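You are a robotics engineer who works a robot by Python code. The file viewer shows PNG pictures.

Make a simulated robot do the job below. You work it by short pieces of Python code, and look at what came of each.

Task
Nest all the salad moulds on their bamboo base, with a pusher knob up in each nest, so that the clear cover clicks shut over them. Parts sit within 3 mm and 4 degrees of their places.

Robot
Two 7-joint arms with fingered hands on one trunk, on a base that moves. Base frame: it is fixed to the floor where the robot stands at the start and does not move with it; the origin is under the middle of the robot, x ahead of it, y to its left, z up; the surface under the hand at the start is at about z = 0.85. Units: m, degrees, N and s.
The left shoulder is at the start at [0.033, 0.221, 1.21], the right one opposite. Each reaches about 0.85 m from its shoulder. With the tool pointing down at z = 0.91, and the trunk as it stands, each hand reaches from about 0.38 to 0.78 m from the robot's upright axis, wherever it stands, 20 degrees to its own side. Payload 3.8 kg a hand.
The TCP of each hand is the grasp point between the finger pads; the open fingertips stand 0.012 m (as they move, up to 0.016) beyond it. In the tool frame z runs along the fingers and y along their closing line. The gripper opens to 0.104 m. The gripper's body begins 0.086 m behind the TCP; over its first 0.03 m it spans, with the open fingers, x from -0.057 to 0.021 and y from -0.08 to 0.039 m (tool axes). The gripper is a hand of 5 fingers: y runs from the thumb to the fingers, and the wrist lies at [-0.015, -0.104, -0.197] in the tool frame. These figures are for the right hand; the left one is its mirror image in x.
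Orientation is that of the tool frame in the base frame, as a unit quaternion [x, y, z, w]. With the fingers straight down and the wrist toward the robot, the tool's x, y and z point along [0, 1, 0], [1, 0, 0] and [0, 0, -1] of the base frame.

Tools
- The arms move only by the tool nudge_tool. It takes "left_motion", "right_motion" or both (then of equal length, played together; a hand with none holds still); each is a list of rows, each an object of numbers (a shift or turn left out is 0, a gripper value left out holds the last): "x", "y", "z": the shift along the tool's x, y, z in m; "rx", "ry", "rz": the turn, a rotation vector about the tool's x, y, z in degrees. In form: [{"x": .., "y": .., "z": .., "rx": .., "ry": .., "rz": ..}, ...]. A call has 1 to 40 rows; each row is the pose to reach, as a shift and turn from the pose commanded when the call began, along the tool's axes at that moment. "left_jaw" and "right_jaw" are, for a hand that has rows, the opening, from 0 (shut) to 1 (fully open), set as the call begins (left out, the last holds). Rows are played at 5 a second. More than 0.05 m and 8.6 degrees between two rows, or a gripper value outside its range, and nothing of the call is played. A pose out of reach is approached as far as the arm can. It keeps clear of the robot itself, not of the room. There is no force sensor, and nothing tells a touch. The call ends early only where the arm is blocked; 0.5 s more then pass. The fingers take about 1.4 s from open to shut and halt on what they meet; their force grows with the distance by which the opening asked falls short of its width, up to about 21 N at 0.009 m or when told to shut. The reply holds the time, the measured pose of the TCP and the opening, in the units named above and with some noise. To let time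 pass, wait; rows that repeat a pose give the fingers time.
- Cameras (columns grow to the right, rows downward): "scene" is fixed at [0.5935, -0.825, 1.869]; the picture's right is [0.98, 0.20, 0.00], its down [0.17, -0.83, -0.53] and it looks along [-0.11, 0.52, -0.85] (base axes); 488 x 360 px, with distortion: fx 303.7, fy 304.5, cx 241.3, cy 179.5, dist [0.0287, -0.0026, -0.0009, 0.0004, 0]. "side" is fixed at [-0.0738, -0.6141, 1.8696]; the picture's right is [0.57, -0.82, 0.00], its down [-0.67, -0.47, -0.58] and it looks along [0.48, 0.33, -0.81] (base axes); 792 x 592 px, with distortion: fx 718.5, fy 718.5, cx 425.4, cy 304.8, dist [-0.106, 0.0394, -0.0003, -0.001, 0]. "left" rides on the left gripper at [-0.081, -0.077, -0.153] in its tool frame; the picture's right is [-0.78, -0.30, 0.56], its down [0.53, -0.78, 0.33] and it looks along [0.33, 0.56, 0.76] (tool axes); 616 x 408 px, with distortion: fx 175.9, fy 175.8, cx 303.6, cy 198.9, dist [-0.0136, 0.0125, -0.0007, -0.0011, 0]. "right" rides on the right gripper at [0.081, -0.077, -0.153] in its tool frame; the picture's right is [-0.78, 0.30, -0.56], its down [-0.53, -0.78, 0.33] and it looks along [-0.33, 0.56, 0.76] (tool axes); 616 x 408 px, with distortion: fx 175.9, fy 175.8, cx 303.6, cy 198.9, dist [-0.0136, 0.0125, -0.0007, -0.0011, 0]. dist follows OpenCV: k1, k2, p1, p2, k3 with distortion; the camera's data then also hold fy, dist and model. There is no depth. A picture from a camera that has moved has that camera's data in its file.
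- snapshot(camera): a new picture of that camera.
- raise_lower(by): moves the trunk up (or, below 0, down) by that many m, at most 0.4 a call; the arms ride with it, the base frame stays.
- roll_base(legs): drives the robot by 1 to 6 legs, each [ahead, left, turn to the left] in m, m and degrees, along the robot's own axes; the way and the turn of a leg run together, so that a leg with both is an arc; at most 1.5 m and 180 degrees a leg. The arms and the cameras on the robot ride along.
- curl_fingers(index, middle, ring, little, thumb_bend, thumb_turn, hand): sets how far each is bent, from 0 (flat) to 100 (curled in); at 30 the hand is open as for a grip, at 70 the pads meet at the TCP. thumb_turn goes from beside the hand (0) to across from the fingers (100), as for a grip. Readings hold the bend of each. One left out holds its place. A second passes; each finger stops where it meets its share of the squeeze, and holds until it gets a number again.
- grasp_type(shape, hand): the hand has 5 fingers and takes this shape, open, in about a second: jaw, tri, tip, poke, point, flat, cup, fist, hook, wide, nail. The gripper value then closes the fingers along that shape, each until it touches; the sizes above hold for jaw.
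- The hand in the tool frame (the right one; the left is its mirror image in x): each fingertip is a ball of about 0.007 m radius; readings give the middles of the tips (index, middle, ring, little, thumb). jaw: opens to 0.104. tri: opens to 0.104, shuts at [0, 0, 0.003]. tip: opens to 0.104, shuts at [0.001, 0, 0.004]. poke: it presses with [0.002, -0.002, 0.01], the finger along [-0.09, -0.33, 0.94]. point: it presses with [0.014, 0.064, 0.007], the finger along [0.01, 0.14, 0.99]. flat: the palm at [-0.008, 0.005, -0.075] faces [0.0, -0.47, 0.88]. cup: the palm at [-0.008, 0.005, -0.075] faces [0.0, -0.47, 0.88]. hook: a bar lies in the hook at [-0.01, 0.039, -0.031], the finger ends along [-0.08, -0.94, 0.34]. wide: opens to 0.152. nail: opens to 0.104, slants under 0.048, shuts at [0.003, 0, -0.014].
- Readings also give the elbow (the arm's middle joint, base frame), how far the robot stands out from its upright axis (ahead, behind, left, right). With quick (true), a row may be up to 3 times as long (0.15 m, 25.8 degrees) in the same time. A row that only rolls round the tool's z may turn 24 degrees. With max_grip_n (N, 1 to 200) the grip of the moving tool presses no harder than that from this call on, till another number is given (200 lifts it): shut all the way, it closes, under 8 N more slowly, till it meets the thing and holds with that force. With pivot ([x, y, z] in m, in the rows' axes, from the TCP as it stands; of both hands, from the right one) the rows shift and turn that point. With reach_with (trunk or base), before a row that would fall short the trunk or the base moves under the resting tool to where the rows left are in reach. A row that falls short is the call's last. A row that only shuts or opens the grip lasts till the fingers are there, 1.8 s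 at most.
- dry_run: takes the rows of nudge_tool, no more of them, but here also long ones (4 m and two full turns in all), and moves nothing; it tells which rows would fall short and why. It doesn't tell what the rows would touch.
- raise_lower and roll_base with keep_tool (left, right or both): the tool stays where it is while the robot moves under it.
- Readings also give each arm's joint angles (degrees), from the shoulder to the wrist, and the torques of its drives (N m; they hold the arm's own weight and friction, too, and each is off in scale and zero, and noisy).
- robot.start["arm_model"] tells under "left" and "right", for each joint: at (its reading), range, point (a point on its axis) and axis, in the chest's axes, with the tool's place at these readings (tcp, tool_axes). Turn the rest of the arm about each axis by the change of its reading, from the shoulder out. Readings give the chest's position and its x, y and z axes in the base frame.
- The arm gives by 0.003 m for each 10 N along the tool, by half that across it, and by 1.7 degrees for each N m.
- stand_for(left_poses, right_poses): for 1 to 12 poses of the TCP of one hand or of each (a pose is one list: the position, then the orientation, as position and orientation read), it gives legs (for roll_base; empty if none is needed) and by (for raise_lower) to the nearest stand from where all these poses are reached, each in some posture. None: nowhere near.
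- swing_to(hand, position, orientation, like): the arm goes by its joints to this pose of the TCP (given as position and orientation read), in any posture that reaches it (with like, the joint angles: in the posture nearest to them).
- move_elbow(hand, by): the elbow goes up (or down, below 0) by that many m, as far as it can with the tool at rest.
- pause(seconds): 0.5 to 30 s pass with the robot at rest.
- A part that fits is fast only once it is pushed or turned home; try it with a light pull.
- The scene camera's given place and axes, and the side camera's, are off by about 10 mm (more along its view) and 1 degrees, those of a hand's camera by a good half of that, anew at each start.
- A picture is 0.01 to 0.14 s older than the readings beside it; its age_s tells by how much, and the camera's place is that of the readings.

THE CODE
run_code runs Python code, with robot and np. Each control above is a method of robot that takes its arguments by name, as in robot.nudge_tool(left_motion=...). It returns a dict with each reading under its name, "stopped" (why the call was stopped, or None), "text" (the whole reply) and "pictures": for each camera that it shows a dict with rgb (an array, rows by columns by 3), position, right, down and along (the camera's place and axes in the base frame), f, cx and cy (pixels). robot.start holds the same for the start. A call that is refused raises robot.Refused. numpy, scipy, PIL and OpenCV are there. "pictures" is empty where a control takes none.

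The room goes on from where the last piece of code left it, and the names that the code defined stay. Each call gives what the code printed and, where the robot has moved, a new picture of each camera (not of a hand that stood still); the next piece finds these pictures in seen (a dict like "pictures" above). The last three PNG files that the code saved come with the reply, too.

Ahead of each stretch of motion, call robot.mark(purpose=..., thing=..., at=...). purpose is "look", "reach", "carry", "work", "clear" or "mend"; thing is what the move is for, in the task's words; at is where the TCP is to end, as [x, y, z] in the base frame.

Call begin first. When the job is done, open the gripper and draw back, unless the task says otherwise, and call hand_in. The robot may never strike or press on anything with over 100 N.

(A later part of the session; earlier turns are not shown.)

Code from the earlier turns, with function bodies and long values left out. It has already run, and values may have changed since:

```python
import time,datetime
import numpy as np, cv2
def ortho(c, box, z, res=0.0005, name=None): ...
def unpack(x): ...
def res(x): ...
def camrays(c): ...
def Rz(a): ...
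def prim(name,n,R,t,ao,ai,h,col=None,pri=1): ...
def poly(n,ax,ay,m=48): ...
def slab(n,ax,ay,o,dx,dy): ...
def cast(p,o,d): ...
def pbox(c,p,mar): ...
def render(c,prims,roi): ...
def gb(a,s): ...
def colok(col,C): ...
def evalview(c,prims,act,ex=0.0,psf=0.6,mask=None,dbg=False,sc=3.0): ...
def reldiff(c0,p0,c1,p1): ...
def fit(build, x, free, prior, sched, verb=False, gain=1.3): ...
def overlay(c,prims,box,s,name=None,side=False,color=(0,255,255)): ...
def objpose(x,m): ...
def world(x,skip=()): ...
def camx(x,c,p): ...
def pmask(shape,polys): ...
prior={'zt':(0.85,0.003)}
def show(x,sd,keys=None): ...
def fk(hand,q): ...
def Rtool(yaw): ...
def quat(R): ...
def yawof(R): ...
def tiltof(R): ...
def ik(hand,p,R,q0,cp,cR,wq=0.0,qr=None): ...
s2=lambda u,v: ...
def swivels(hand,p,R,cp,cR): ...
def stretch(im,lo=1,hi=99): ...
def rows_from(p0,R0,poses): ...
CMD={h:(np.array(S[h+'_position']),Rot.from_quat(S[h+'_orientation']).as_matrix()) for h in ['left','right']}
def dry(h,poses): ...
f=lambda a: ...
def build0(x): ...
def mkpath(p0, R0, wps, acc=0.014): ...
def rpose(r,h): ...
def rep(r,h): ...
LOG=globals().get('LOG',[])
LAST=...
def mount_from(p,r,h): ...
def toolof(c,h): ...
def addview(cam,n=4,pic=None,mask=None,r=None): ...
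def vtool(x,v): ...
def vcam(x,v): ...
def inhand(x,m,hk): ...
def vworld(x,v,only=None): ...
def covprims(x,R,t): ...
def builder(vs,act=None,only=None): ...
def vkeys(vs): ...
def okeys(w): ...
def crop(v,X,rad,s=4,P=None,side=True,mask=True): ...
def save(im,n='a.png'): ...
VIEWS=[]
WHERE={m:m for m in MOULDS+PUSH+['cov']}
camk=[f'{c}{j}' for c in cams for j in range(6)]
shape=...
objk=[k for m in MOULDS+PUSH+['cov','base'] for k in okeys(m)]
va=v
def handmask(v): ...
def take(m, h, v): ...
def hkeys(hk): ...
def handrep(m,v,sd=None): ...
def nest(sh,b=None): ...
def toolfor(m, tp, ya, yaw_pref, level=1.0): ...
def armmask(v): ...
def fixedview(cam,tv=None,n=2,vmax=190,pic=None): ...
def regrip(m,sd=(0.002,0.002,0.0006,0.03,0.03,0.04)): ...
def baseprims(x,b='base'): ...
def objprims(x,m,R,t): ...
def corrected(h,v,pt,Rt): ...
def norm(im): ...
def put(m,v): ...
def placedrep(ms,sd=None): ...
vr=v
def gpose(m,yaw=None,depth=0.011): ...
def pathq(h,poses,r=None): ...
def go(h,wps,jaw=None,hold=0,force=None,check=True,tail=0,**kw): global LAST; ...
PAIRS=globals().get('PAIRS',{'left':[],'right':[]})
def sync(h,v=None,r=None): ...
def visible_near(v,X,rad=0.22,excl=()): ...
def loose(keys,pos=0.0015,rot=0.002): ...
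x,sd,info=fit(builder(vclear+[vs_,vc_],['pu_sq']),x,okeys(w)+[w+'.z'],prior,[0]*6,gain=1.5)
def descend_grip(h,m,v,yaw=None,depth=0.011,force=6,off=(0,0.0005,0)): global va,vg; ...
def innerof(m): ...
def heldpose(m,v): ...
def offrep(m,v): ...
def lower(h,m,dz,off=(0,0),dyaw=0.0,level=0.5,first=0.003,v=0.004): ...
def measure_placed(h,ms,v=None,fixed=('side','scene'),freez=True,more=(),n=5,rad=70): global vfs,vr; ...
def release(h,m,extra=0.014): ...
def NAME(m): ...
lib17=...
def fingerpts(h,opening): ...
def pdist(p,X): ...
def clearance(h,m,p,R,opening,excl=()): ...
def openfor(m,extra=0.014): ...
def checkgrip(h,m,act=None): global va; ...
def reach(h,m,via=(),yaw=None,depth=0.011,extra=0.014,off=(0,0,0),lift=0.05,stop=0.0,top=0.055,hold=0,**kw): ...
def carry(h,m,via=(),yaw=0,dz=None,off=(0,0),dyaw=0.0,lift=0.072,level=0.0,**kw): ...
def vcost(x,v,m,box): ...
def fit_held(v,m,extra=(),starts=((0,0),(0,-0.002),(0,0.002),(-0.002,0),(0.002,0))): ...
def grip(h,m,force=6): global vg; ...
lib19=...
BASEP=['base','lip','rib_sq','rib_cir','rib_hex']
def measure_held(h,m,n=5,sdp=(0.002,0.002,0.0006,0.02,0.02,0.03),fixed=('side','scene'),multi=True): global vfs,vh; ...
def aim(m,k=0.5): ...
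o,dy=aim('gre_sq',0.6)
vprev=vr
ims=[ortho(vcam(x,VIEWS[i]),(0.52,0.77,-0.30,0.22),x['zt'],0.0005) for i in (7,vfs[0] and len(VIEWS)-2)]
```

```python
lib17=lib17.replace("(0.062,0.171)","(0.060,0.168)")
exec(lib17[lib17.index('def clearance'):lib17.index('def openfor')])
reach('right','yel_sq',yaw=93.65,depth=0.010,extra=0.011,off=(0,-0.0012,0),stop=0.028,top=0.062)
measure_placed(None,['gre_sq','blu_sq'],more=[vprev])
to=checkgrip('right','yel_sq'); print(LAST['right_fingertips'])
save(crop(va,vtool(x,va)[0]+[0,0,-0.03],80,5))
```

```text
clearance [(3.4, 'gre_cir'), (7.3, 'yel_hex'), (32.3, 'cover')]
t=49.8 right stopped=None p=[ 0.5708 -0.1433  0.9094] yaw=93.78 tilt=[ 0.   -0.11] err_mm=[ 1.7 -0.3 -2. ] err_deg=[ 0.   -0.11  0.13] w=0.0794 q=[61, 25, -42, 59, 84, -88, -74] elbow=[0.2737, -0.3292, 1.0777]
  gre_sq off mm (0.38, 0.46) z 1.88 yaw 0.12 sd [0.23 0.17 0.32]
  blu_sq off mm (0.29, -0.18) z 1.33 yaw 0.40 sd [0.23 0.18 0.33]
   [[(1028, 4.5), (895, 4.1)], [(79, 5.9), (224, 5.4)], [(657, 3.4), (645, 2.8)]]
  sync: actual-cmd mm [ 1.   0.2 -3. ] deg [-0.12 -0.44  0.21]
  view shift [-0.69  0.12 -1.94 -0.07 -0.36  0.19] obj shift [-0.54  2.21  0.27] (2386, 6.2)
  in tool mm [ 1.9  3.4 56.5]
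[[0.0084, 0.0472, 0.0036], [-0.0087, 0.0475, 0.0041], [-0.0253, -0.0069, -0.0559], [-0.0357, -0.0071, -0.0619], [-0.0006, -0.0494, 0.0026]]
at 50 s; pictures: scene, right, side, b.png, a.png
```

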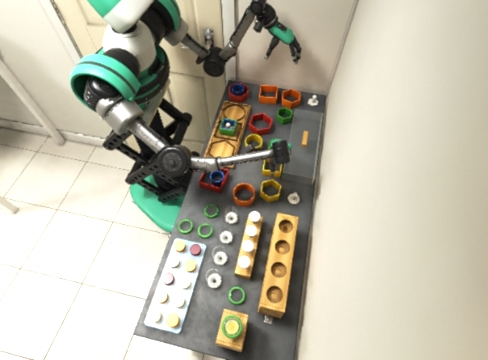

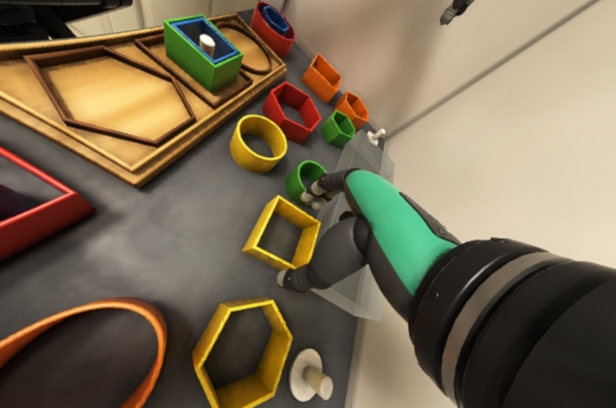

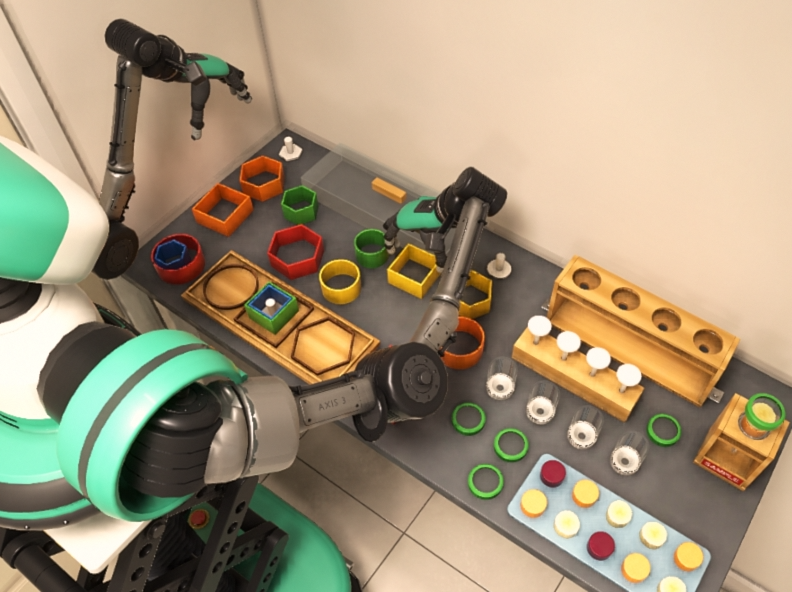

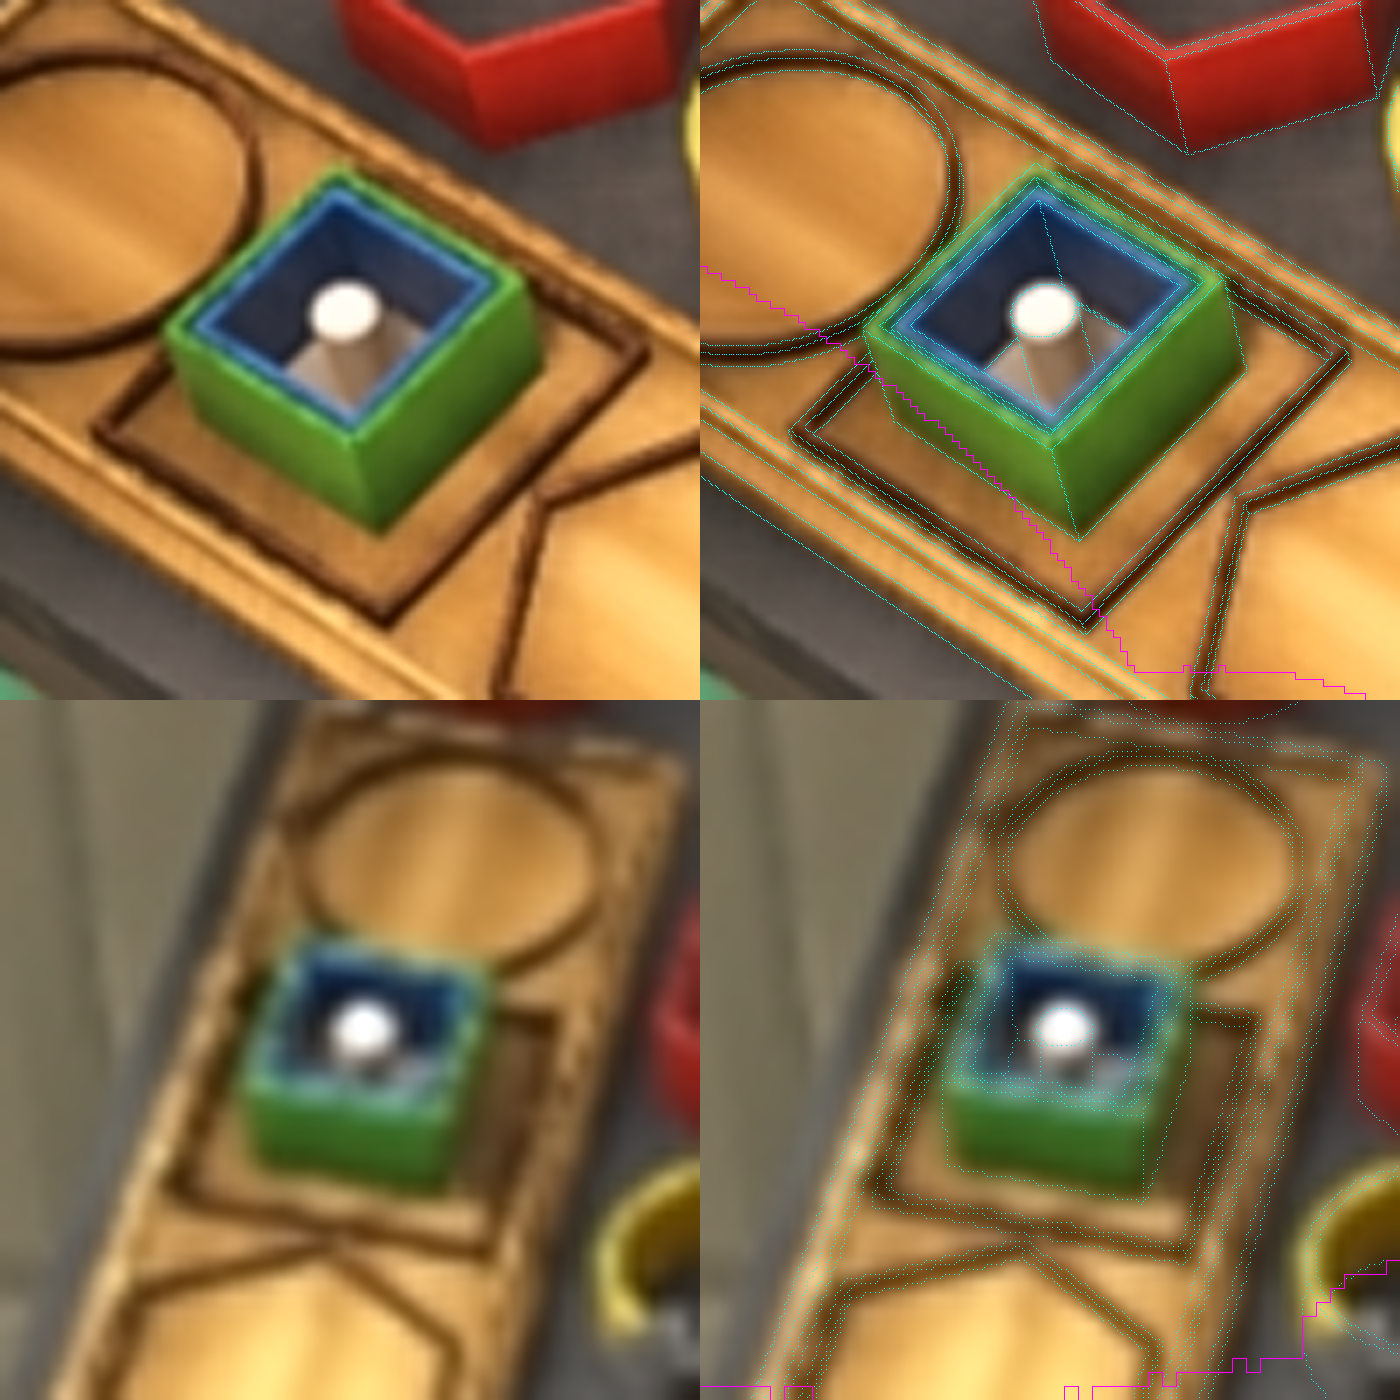

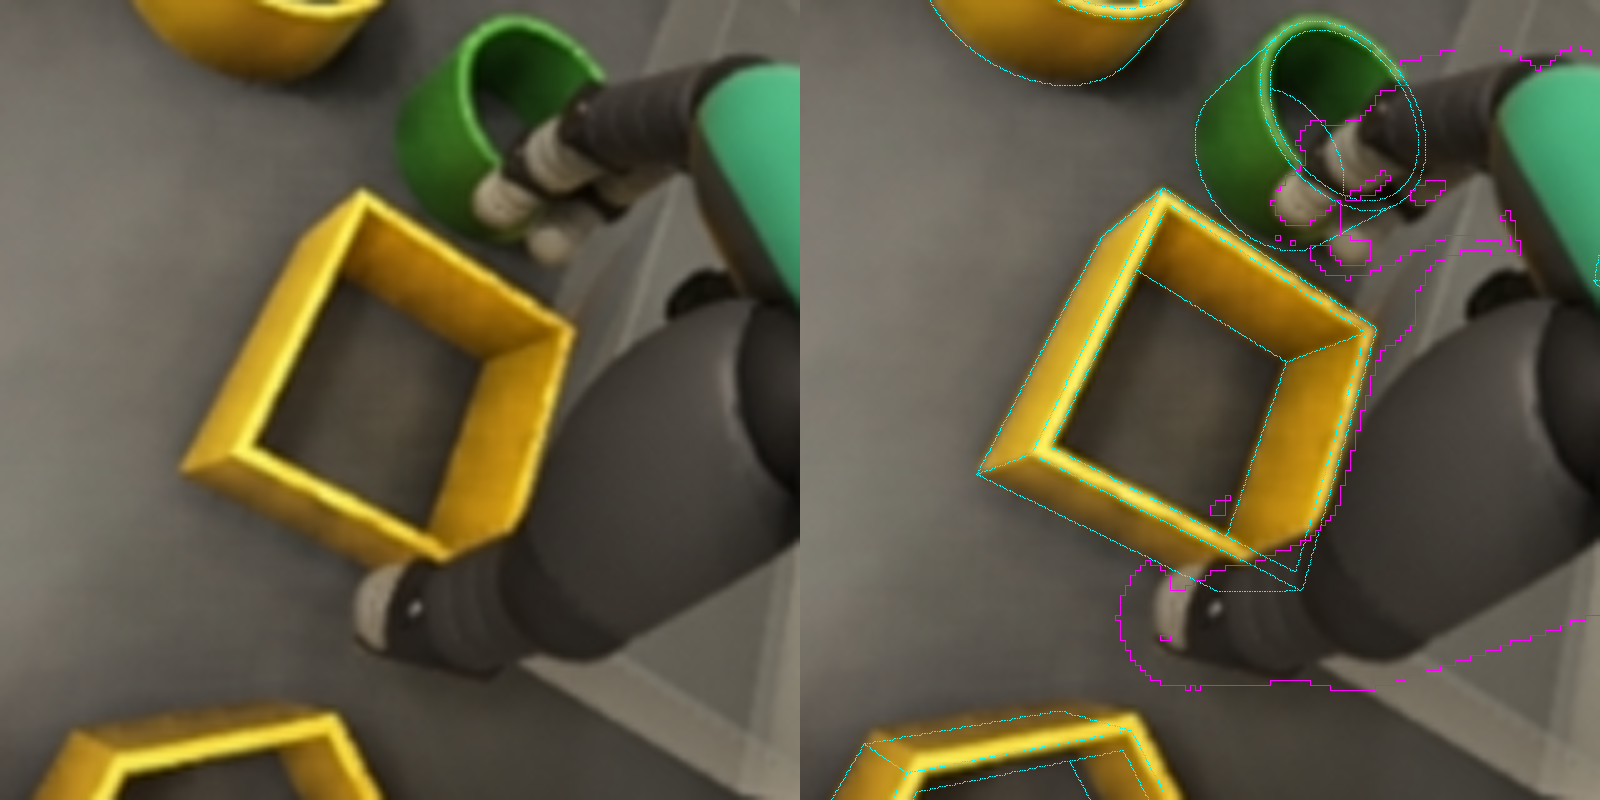

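```python
x['yel_sq.x']+=0.00054; x['yel_sq.y']-=0.00221; x['yel_sq.a']-=np.radians(0.27)
for k in vkeys([va]): x[k]=0.0
va['act']=None; PAIRS['right'].pop()
y,sd,info=fit(builder([va]),x,vkeys([va]),{**prior,**loose(vkeys([va]),0.003,0.003)},[3.0]*4+[2.0]*4+[1.2]*3+[0.6]*2+[0]*4,gain=1.5); x.update(y); show(x,sd); print(info)
save(overlay(vcam(x,va),vworld(x,va),(0,0,420,408),3))
```

```text
v55_0=-0.8(0.0); v55_1=-2.8(0.0); v55_2=-0.4(0.0); v55_3=-0.03d(0.01); v55_4=0.03d(0.01); v55_5=0.03d(0.00)
[{'base': (2827, 3.8), 'lip': (6867, 5.3), 'rib_sq': (2296, 4.7), 'rib_cir': (1025, 4.5), 'rib_hex': (4555, 5.6), 'red_hex': (1816, 2.5), 'gre_hex': (1023, 3.0), 'gre_cir': (692, 6.3), 'yel_cir': (1643, 3.1), 'ora_hex': (970, 3.7), 'ora_sq': (1192, 3.3), 'red_cir': (1040, 3.5), 'blu_hex': (543, 3.5), 'yel_sq': (2370, 6.2), 'gre_sq': (1547, 4.9), 'yel_hex': (3325, 2.3), 'ora_cir': (3123, 3.9), 'red_sq': (2146, 6.5), 'blu_sq': (1053, 6.1), 'pu_sqK': (183, 9.3), 'pu_cir': (485, 2.6), 'pu_cirK': (382, 2.8), 'pu_hex': (227, 5.7), 'pu_hexK': (181, 6.1)}]
at 50 s; pictures: a.png
```

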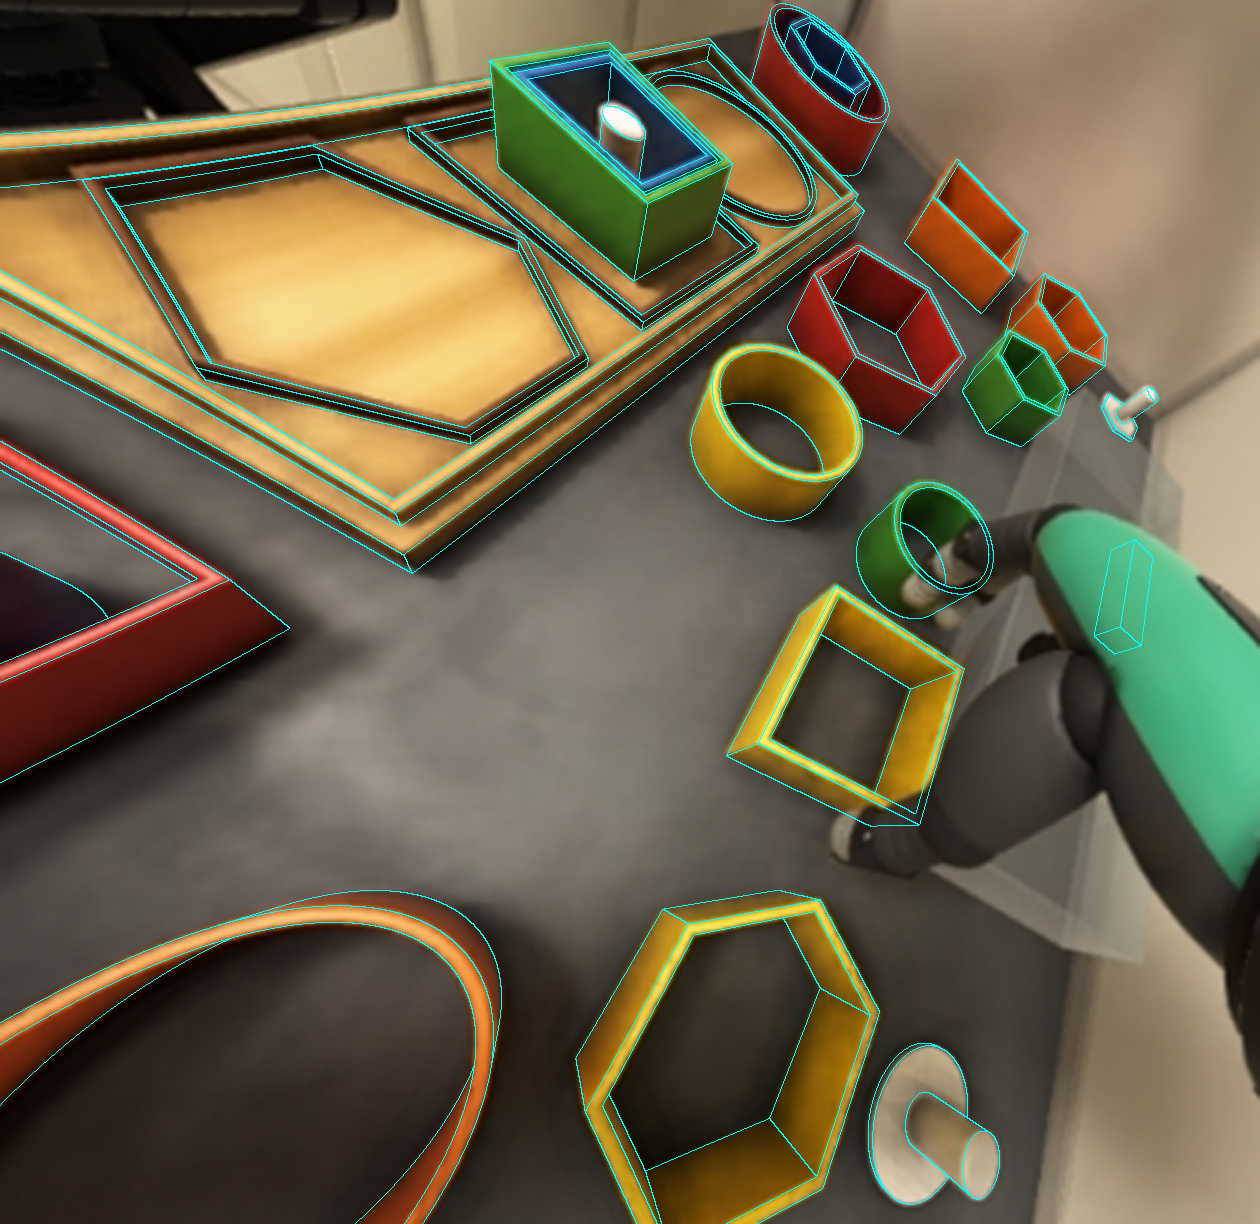

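```python
print([(i,v_['cam']) for i,v_ in enumerate(VIEWS) if v_['cam'] in ('right','left')])
use=[VIEWS[i] for i in (2,3,4,5,7,8,20,54,55)]+[vfs[0]]
for v_ in use: v_['act']=None
x['wall']=0.0027; x['rh']=0.0055
placedk=[k for m in ['pu_sq','blu_sq','gre_sq'] for k in okeys(WHERE[m])+[WHERE[m]+'.z']]
print([v_['cam'] for v_ in use])
t0=time.time()
x,sd1,info=fit(builder(use),x,camk+shape+objk+vkeys(use)+placedk+['rh','lh'],prior,[0.5]*2+[0]*12,gain=1.6,verb=True); print(time.time()-t0)
show(x,sd1,camk+shape+['rh','lh']+vkeys(use)+okeys('yel_sq')+okeys('base')); placedrep(['pu_sq','blu_sq','gre_sq'],sd1); print(nest('sq'))
```

```text
[(2, 'left'), (3, 'right'), (4, 'right'), (7, 'right'), (8, 'right'), (9, 'right'), (10, 'right'), (13, 'right'), (16, 'right'), (18, 'right'), (20, 'right'), (23, 'right'), (26, 'right'), (27, 'right'), (28, 'right'), (31, 'right'), (34, 'right'), (39, 'right'), (40, 'right'), (41, 'right'), (44, 'right'), (47, 'right'), (50, 'right'), (55, 'right')]
['left', 'right', 'right', 'side', 'right', 'right', 'right', 'scene', 'right', 'side']
0.5 step ora_hex.a -0.00383 chi 524.6
0.5 step blu_sq.a -0.00248 chi 236.4
0 step ora_hex.a 0.00102 chi 108.6
0 step gre_sq@50.a 0.00119 chi 78.0
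0 step blu_hex.a 0.00047 chi 64.7
0 step blu_sq.a 0.00051 chi 57.4
0 step blu_sq@34.a 0.00029 chi 49.5
0 step pu_hex.a -0.00086 chi 41.1
0 step pu_hex.a 0.00109 chi 31.4
0 step pu_hex.a -0.0013 chi 22.6
0 step pu_hex.a 0.00183 chi 15.4
0 step pu_hex.a -0.0014 chi 10.2
0 step pu_hex.a 0.00132 chi 6.4
0 step pu_hex.a -0.0009 chi 4.2
101.26500105857849
side0=-5.0(1.5); side1=2.5(1.3); side2=-1.5(2.3); side3=0.22d(0.02); side4=0.14d(0.06); side5=0.55d(0.08); scene0=-0.7(2.3); scene1=4.9(2.3); scene2=7.3(2.7); scene3=-0.27d(0.10); scene4=-0.30d(0.10); scene5=-0.44d(0.10); left0=-3.7(1.4); left1=5.9(1.1); left2=12.9(1.7); left3=-0.19d(0.10); left4=0.25d(0.09); left5=-0.11d(0.11); right0=3.7(1.2); right1=-1.7(0.8); right2=-7.1(1.6); right3=0.24d(0.06); right4=-0.27d(0.05); right5=0.52d(0.08); zt=850.4(2.0); h=38.8(0.1); a_blu=25.9(0.0); a_gre=30.4(0.0); a_yel=34.9(0.1); a_ora=39.5(0.1); a_red=44.0(0.1); pa=21.7(0.0); kr=7.9(0.0); kh=37.4(0.1); bx=63.7(0.1); by=173.0(0.3); bh=15.7(0.1); lx=56.9(0.1); ly=166.1(0.3); ra=45.8(0.1); y_cir=110.2(0.2); y_sq=7.0(0.0); y_hex=-103.2(0.2); hx=8.8(0.1); hy=34.4(0.1); hh=16.7(0.3); hz=47.8(0.3); rh=7.6(0.0); lh=7.5(0.0); v2_0=-0.0(0.6); v2_1=0.3(0.6); v2_2=-0.1(0.6); v2_3=-0.02d(0.08); v2_4=0.01d(0.08); v2_5=-0.00d(0.08); v3_0=0.2(0.4); v3_1=-0.2(0.4); v3_2=0.2(0.4); v3_3=-0.06d(0.04); v3_4=0.01d(0.04); v3_5=-0.00d(0.04); v4_0=0.1(0.3); v4_1=0.3(0.3); v4_2=0.4(0.3); v4_3=-0.03d(0.04); v4_4=0.02d(0.04); v4_5=-0.03d(0.04); v7_0=0.0(0.3); v7_1=-0.4(0.3); v7_2=-0.3(0.3); v7_3=0.06d(0.04); v7_4=0.10d(0.04); v7_5=0.00d(0.04); v8_0=0.6(0.3); v8_1=0.0(0.3); v8_2=-0.4(0.3); v8_3=-0.02d(0.04); v8_4=0.04d(0.04); v8_5=0.06d(0.04); v20_0=-0.6(0.4); v20_1=0.2(0.4); v20_2=0.8(0.3); v20_3=0.08d(0.04); v20_4=-0.02d(0.04); v20_5=0.01d(0.04); v55_0=-0.3(0.5);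 v55_1=-0.2(0.5); v55_2=-0.6(0.3); v55_3=0.10d(0.04); v55_4=-0.07d(0.04); v55_5=-0.04d(0.04); yel_sq.x=567.4(0.5); yel_sq.y=-140.4(0.5); yel_sq.a=3.48d(0.11); base.x=353.8(0.6); base.y=-2.2(0.6); base.a=-0.81d(0.10)
  pu_sq off mm (-0.44, -0.13) z 1.59 yaw 1.13 sd [0.6  0.61 0.12]
  blu_sq off mm (-0.05, 1.18) z 0.80 yaw 0.43 sd [0.62 0.64 0.17]
  gre_sq off mm (0.47, 0.25) z 1.17 yaw 0.23 sd [0.62 0.64 0.18]
(array([0.3539, 0.0047, 0.8661]), np.float64(-0.014175910522989837))
at 50 s; pictures: none, as the robot has not moved
```

```python
for q in PAIRS['right']:
    q[0]=(q[0][0]-[0.0004,0.0005,0.0006],q[0][1]); q[1]=(q[1][0]-[0.0004,0.0005,0.0006],q[1][1])
print(CMD['right'][0],PAIRS['right'][-1][0][0]); print(LOG[-1]['right_position'])
# the last sync used a bad fit: undo it by re-fitting over the stored pairs
sync('right',va)
N,na=nest('sq')
save(np.vstack([crop(va,N+[0,0,0.035],45,8),crop(vfs[0],N+[0,0,0.035],30,12)]))
p,R=vtool(x,va); print(R.T@(objpose(x,'yel_sq')[1]-p))
```

```text
[ 0.5692 -0.1429  0.9111] [0.3567 0.0021 0.8975]
[0.5708, -0.1433, 0.9094]
  sync: actual-cmd mm [ 1.4 -0.  -1.8] deg [ 0.04 -0.15 -0.01]
[0.0032 0.0027 0.059 ]
at 50 s; pictures: a.png
```

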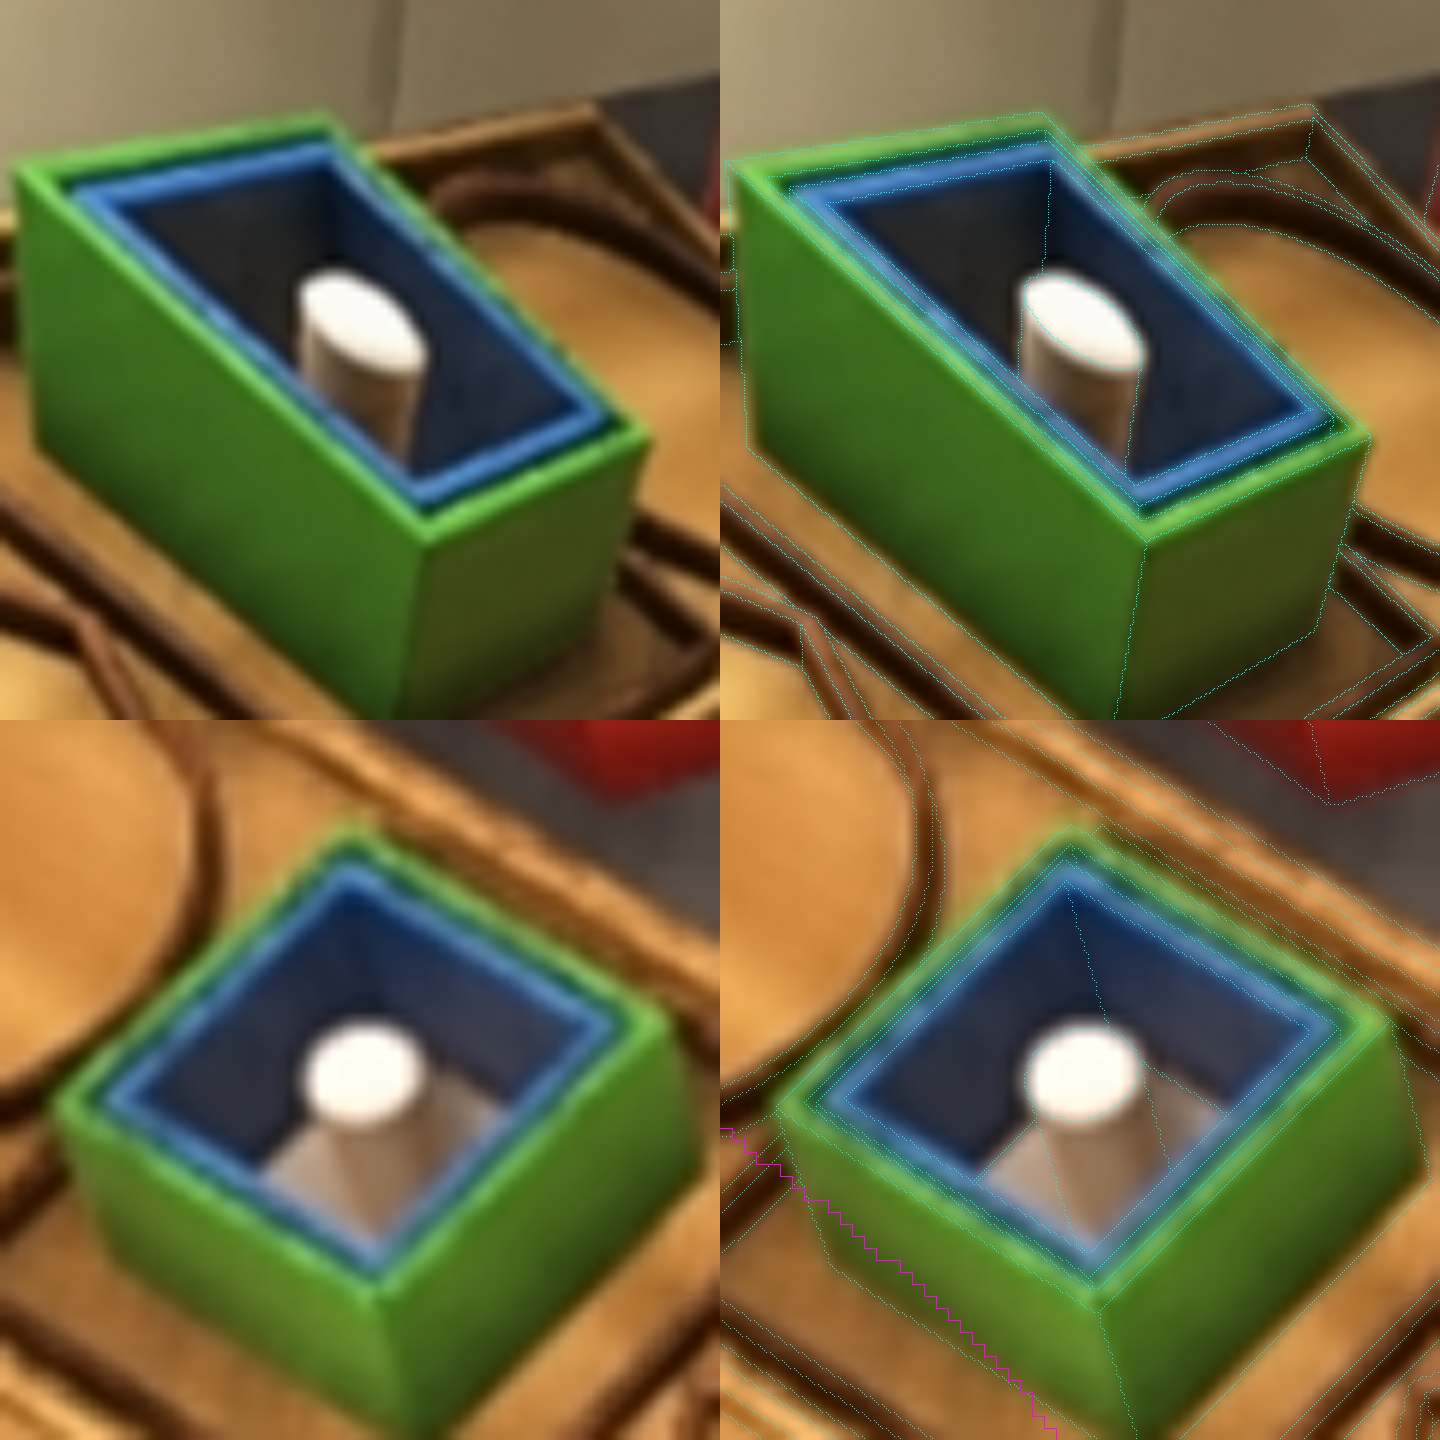

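```python
lib20=r'''
def checkgrip(h,m):
    global va
    pg,_=gpose(m); va=addview(h,3); va['vmax']=90 if m.startswith('pu') else 190; va['mask']=handmask(va)
    va['act']=visible_near(va,pg,0.25)+(BASEP if np.hypot(pg[0]-0.356,max(abs(pg[1])-0.12,0))<0.25 else []); w=WHERE[m]
    pr={**prior,**loose(vkeys([va]),0.001,0.0015),w+'.x':(x[w+'.x'],0.001),w+'.y':(x[w+'.y'],0.001)}; old=np.array([x[k] for k in okeys(w)])
    x.update(fit(builder([va]),x,vkeys([va]),pr,[3,3,3,2,2,1.2,1.2,0.6,0.6],gain=1.5)[0])
    y,sd,info=fit(builder([va]),x,vkeys([va])+okeys(w),pr,[1.0]*2+[0]*5,gain=1.5); x.update(y); sync(h,va)
    print('  view shift',np.round([x[k]*(1000 if k[-1] in '012' else 57.3) for k in vkeys([va])],2),'obj shift',np.round((np.array([x[k] for k in okeys(w)])-old)*[1000,1000,57.3][:len(old)],2),info[0].get(m))
    p,R=vtool(x,va); to=R.T@(objpose(x,w)[1]-p); print('  in tool mm',np.round(to*1000,1)); return to
def finish_reach(h,m,yaw=None,depth=0.011,off=(0,0,0)):
    pg,Rg=gpose(m,yaw,depth); pg=pg+Rg@np.array(off); pc,Rc=corrected(h,va,pg,Rg); cp=CMD[h][0]
    return go(h,[(np.array([pc[0],pc[1],cp[2]-0.008]),Rc,0.008,0.003),(pc,Rc,0.012,0)])
'''
open('lib20.py','w').write(lib20); exec(lib20)
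lib19=lib19.replace("[1.2]*3+[0.6]*2+[0]*3","[3,3,2,2,1.2,1.2,0.6,0.6,0,0]"); open('lib19.py','w').write(lib19); exec(lib19)
FZ=0.0012
finish_reach('right','yel_sq',93.48,0.010,(0,-0.0006,0))
to=checkgrip('right','yel_sq'); save(crop(va,vtool(x,va)[0]+[0,0,-0.01],70,5),'b.png')
if np.abs(to[:2]).max()<0.003: grip('right','yel_sq')
```

```text
t=51.1 right stopped=None p=[ 0.5655 -0.1413  0.8839] yaw=93.78 tilt=[ 0.   -0.11] err_mm=[-0.5 -0.3 -0.5] err_deg=[ 0.04 -0.26  0.29] w=0.0794 q=[59, 25, -43, 59, 83, -86, -75] elbow=[0.2711, -0.3262, 1.0676]
  sync: actual-cmd mm [ 0.9  0.8 -0.8] deg [ 0.05 -0.32  0.11]
  view shift [ 0.31 -0.75 -0.5   0.07 -0.06  0.01] obj shift [-0.19 -0.    0.17] (2157, 7.2)
  in tool mm [-0.1 -0.3 33.2]
t=52.2 right stopped=None p=[ 0.5655 -0.1416  0.884 ] yaw=93.78 tilt=[ 0.   -0.11] err_mm=[-0.6 -0.7 -0.4] err_deg=[ 0.04 -0.25  0.29] w=0.0651 q=[59, 25, -43, 59, 83, -86, -75] elbow=[0.2694, -0.3237, 1.0675]
   [[0.0086, 0.0402, 0.004], [-0.0088, 0.0413, 0.0038], [-0.0237, -0.0066, -0.0575], [-0.0359, -0.0079, -0.0641], [0.0, -0.0409, 0.0028]]
  starts: cost [22, 28, 24, 19, 21, 57, 28, 1089, 0] pick 8 spread mm [0. 0.]
yel_sq in hand mm [ 0.06 -0.19 32.99] rot [ 0.26  0.06 -0.32] | world [ 0.5671 -0.1406  0.8507] yaw 3.94 lean(x,y) [0.03 0.26]
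at 52 s; pictures: scene, right, side, b.png, a.png
```

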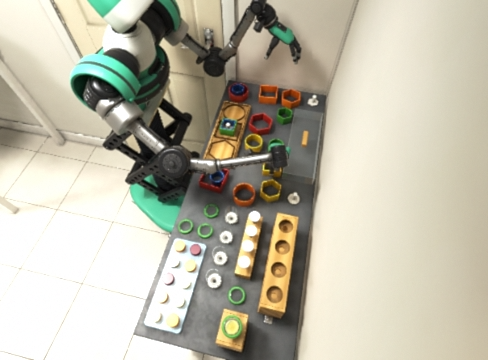

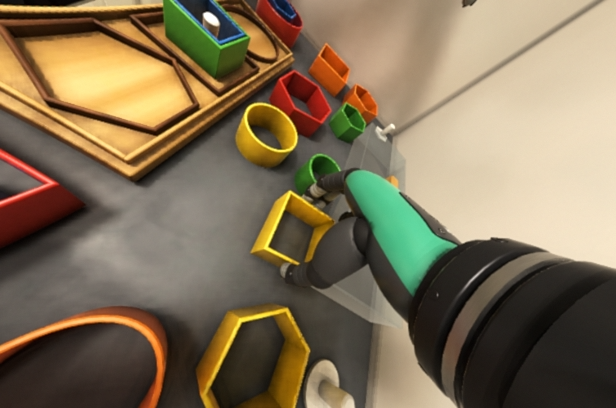

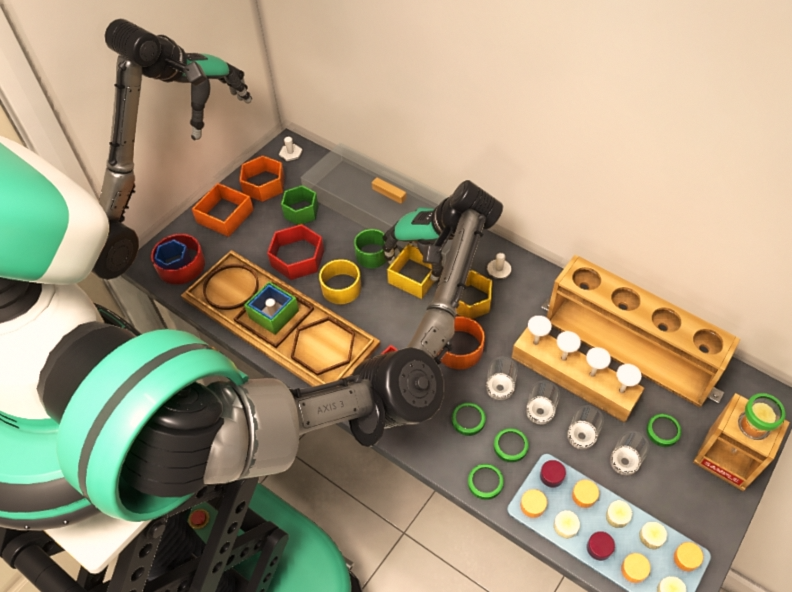

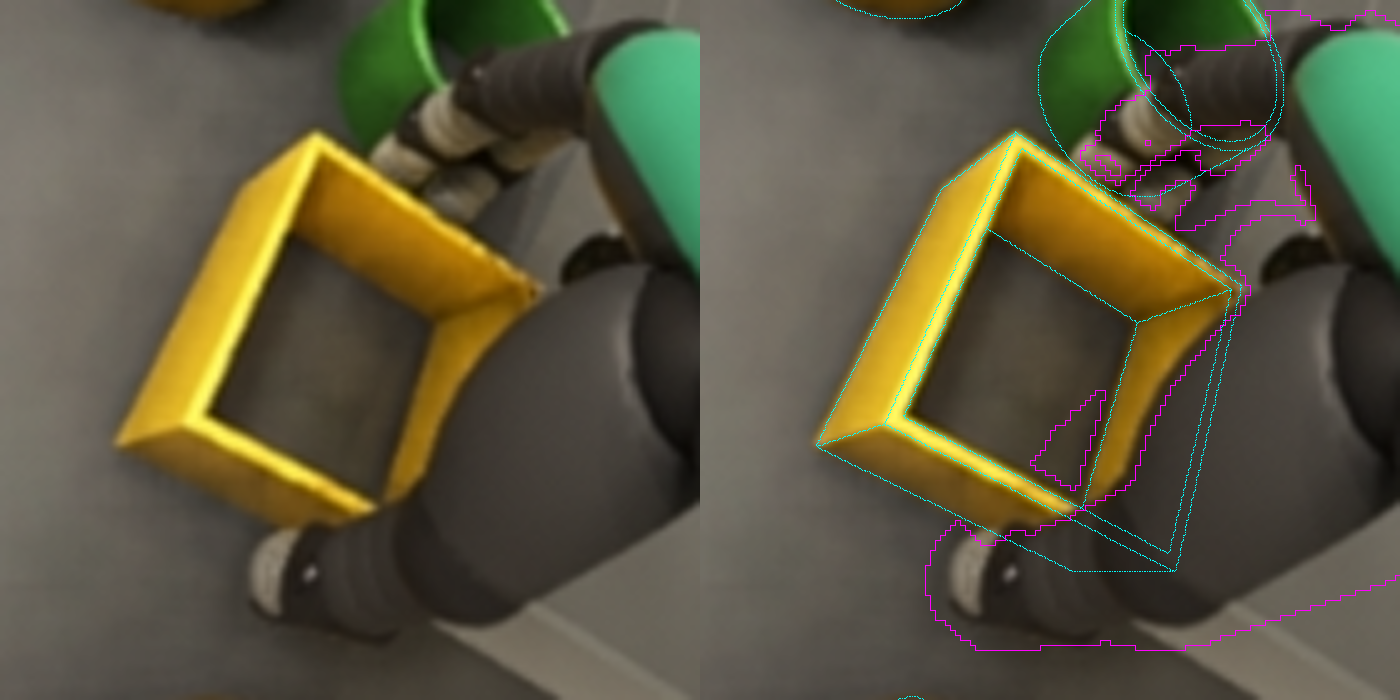

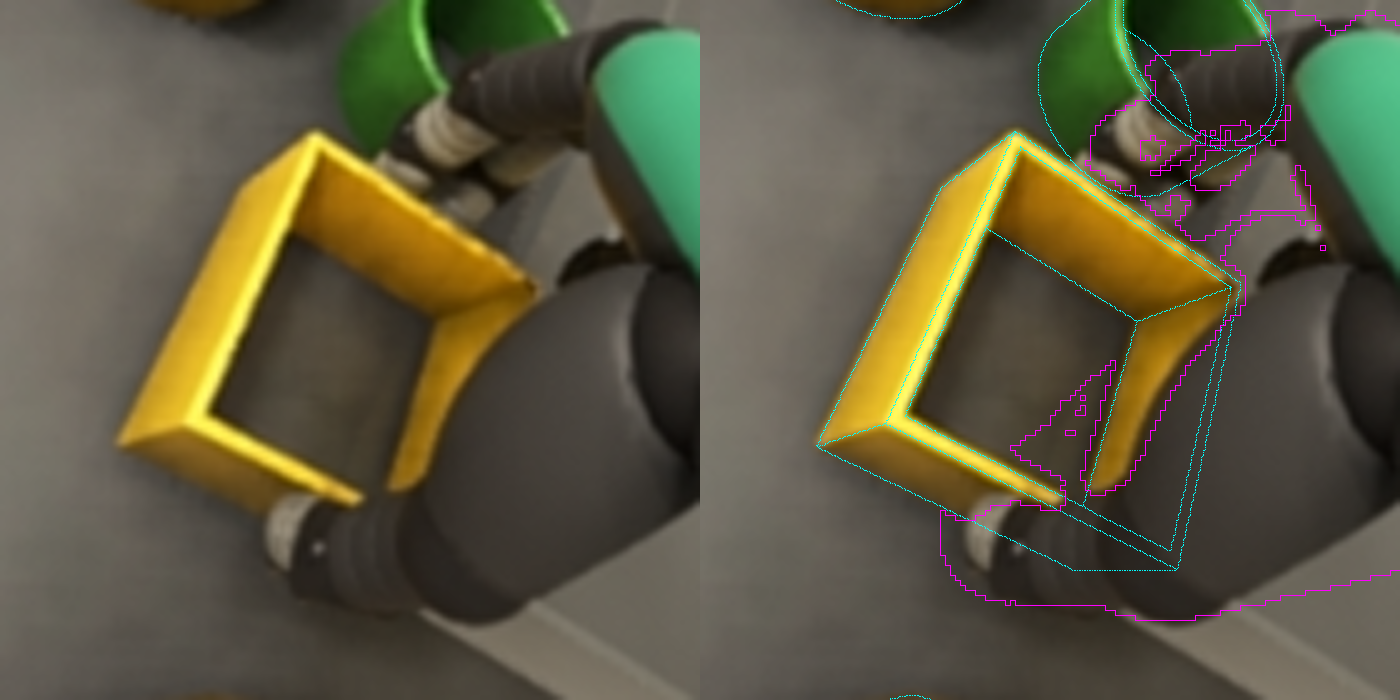

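```python
lib21=r'''
def carry(h,m,via=(),yaw=0,dz=None,off=(0,0),dyaw=0.0,lift=0.072,level=0.0,top=0.08,**kw):
    N,na=nest(m.split('_')[1]); dz=dz if dz is not None else (0.012 if m[:3] in('pu_','blu') else x['h']+0.006)
    pt,Rt=toolfor(m,N+[off[0],off[1],FZ+dz],na+np.radians(dyaw),yaw,level=level); print('  to',pt,round(yawof(Rt),2))
    robot.mark(purpose='carry',thing=NAME(m),at=(pt-[0,0,dz]).tolist()); p,R=CMD[h]
    return go(h,[(p+[0,0,lift],R,0.022,0.018)]+list(via)+[(pt+[0,0,top-dz],Rt,0.045,0.008),(pt+[0,0,0.012],Rt,0.012,0.002),(pt,Rt,0.006,0)],**kw)
'''
open('lib21.py','w').write(lib21); exec(lib21)
o,dy=aim('yel_sq',0.5); carry('right','yel_sq',yaw=90,off=o,dyaw=dy,lift=0.08); measure_held('right','yel_sq')
```

```text
to [0.3542 0.005  0.945 ] 88.95
t=55.4 right stopped=None p=[0.3528 0.0047 0.9444] yaw=88.85 tilt=[-0.11  0.34] err_mm=[-1.4 -0.3 -0.6] err_deg=[-0.11  0.34 -0.1 ] w=0.0648 q=[44, 34, -49, 120, 71, -80, -23] elbow=[0.2095, -0.3626, 1.0256]
  starts: cost [3, 2, 0, 20, 0, 738, 4, 1087, 8] pick 4 spread mm [0. 0.]
hand only:  bottom off nest mm [-0.09  1.39 43.51] yaw -0.31 lean [0.86 0.17]
yel_sq in hand mm [ 0.39 -0.26 33.21] rot [ 0.09  0.49 -0.15] | world [0.3538 0.0062 0.9108] yaw -1.10 lean(x,y) [0.84 0.15] sd [0.12 0.18 0.29 0.16 0.13 0.13]
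  bottom off nest mm [-0.08  1.47 43.51] yaw -0.29 lean [0.84 0.15]
  view shift [ 1.26  2.33 -0.04  0.09 -0.14 -0.01] [(2042, 4.1), (843, 6.3), (377, 14.1)]
  sync: actual-cmd mm [ 0.1  1.3 -0.9] deg [-0.06  0.14 -0.23]
at 55 s; pictures: scene, right, side, a.png
```

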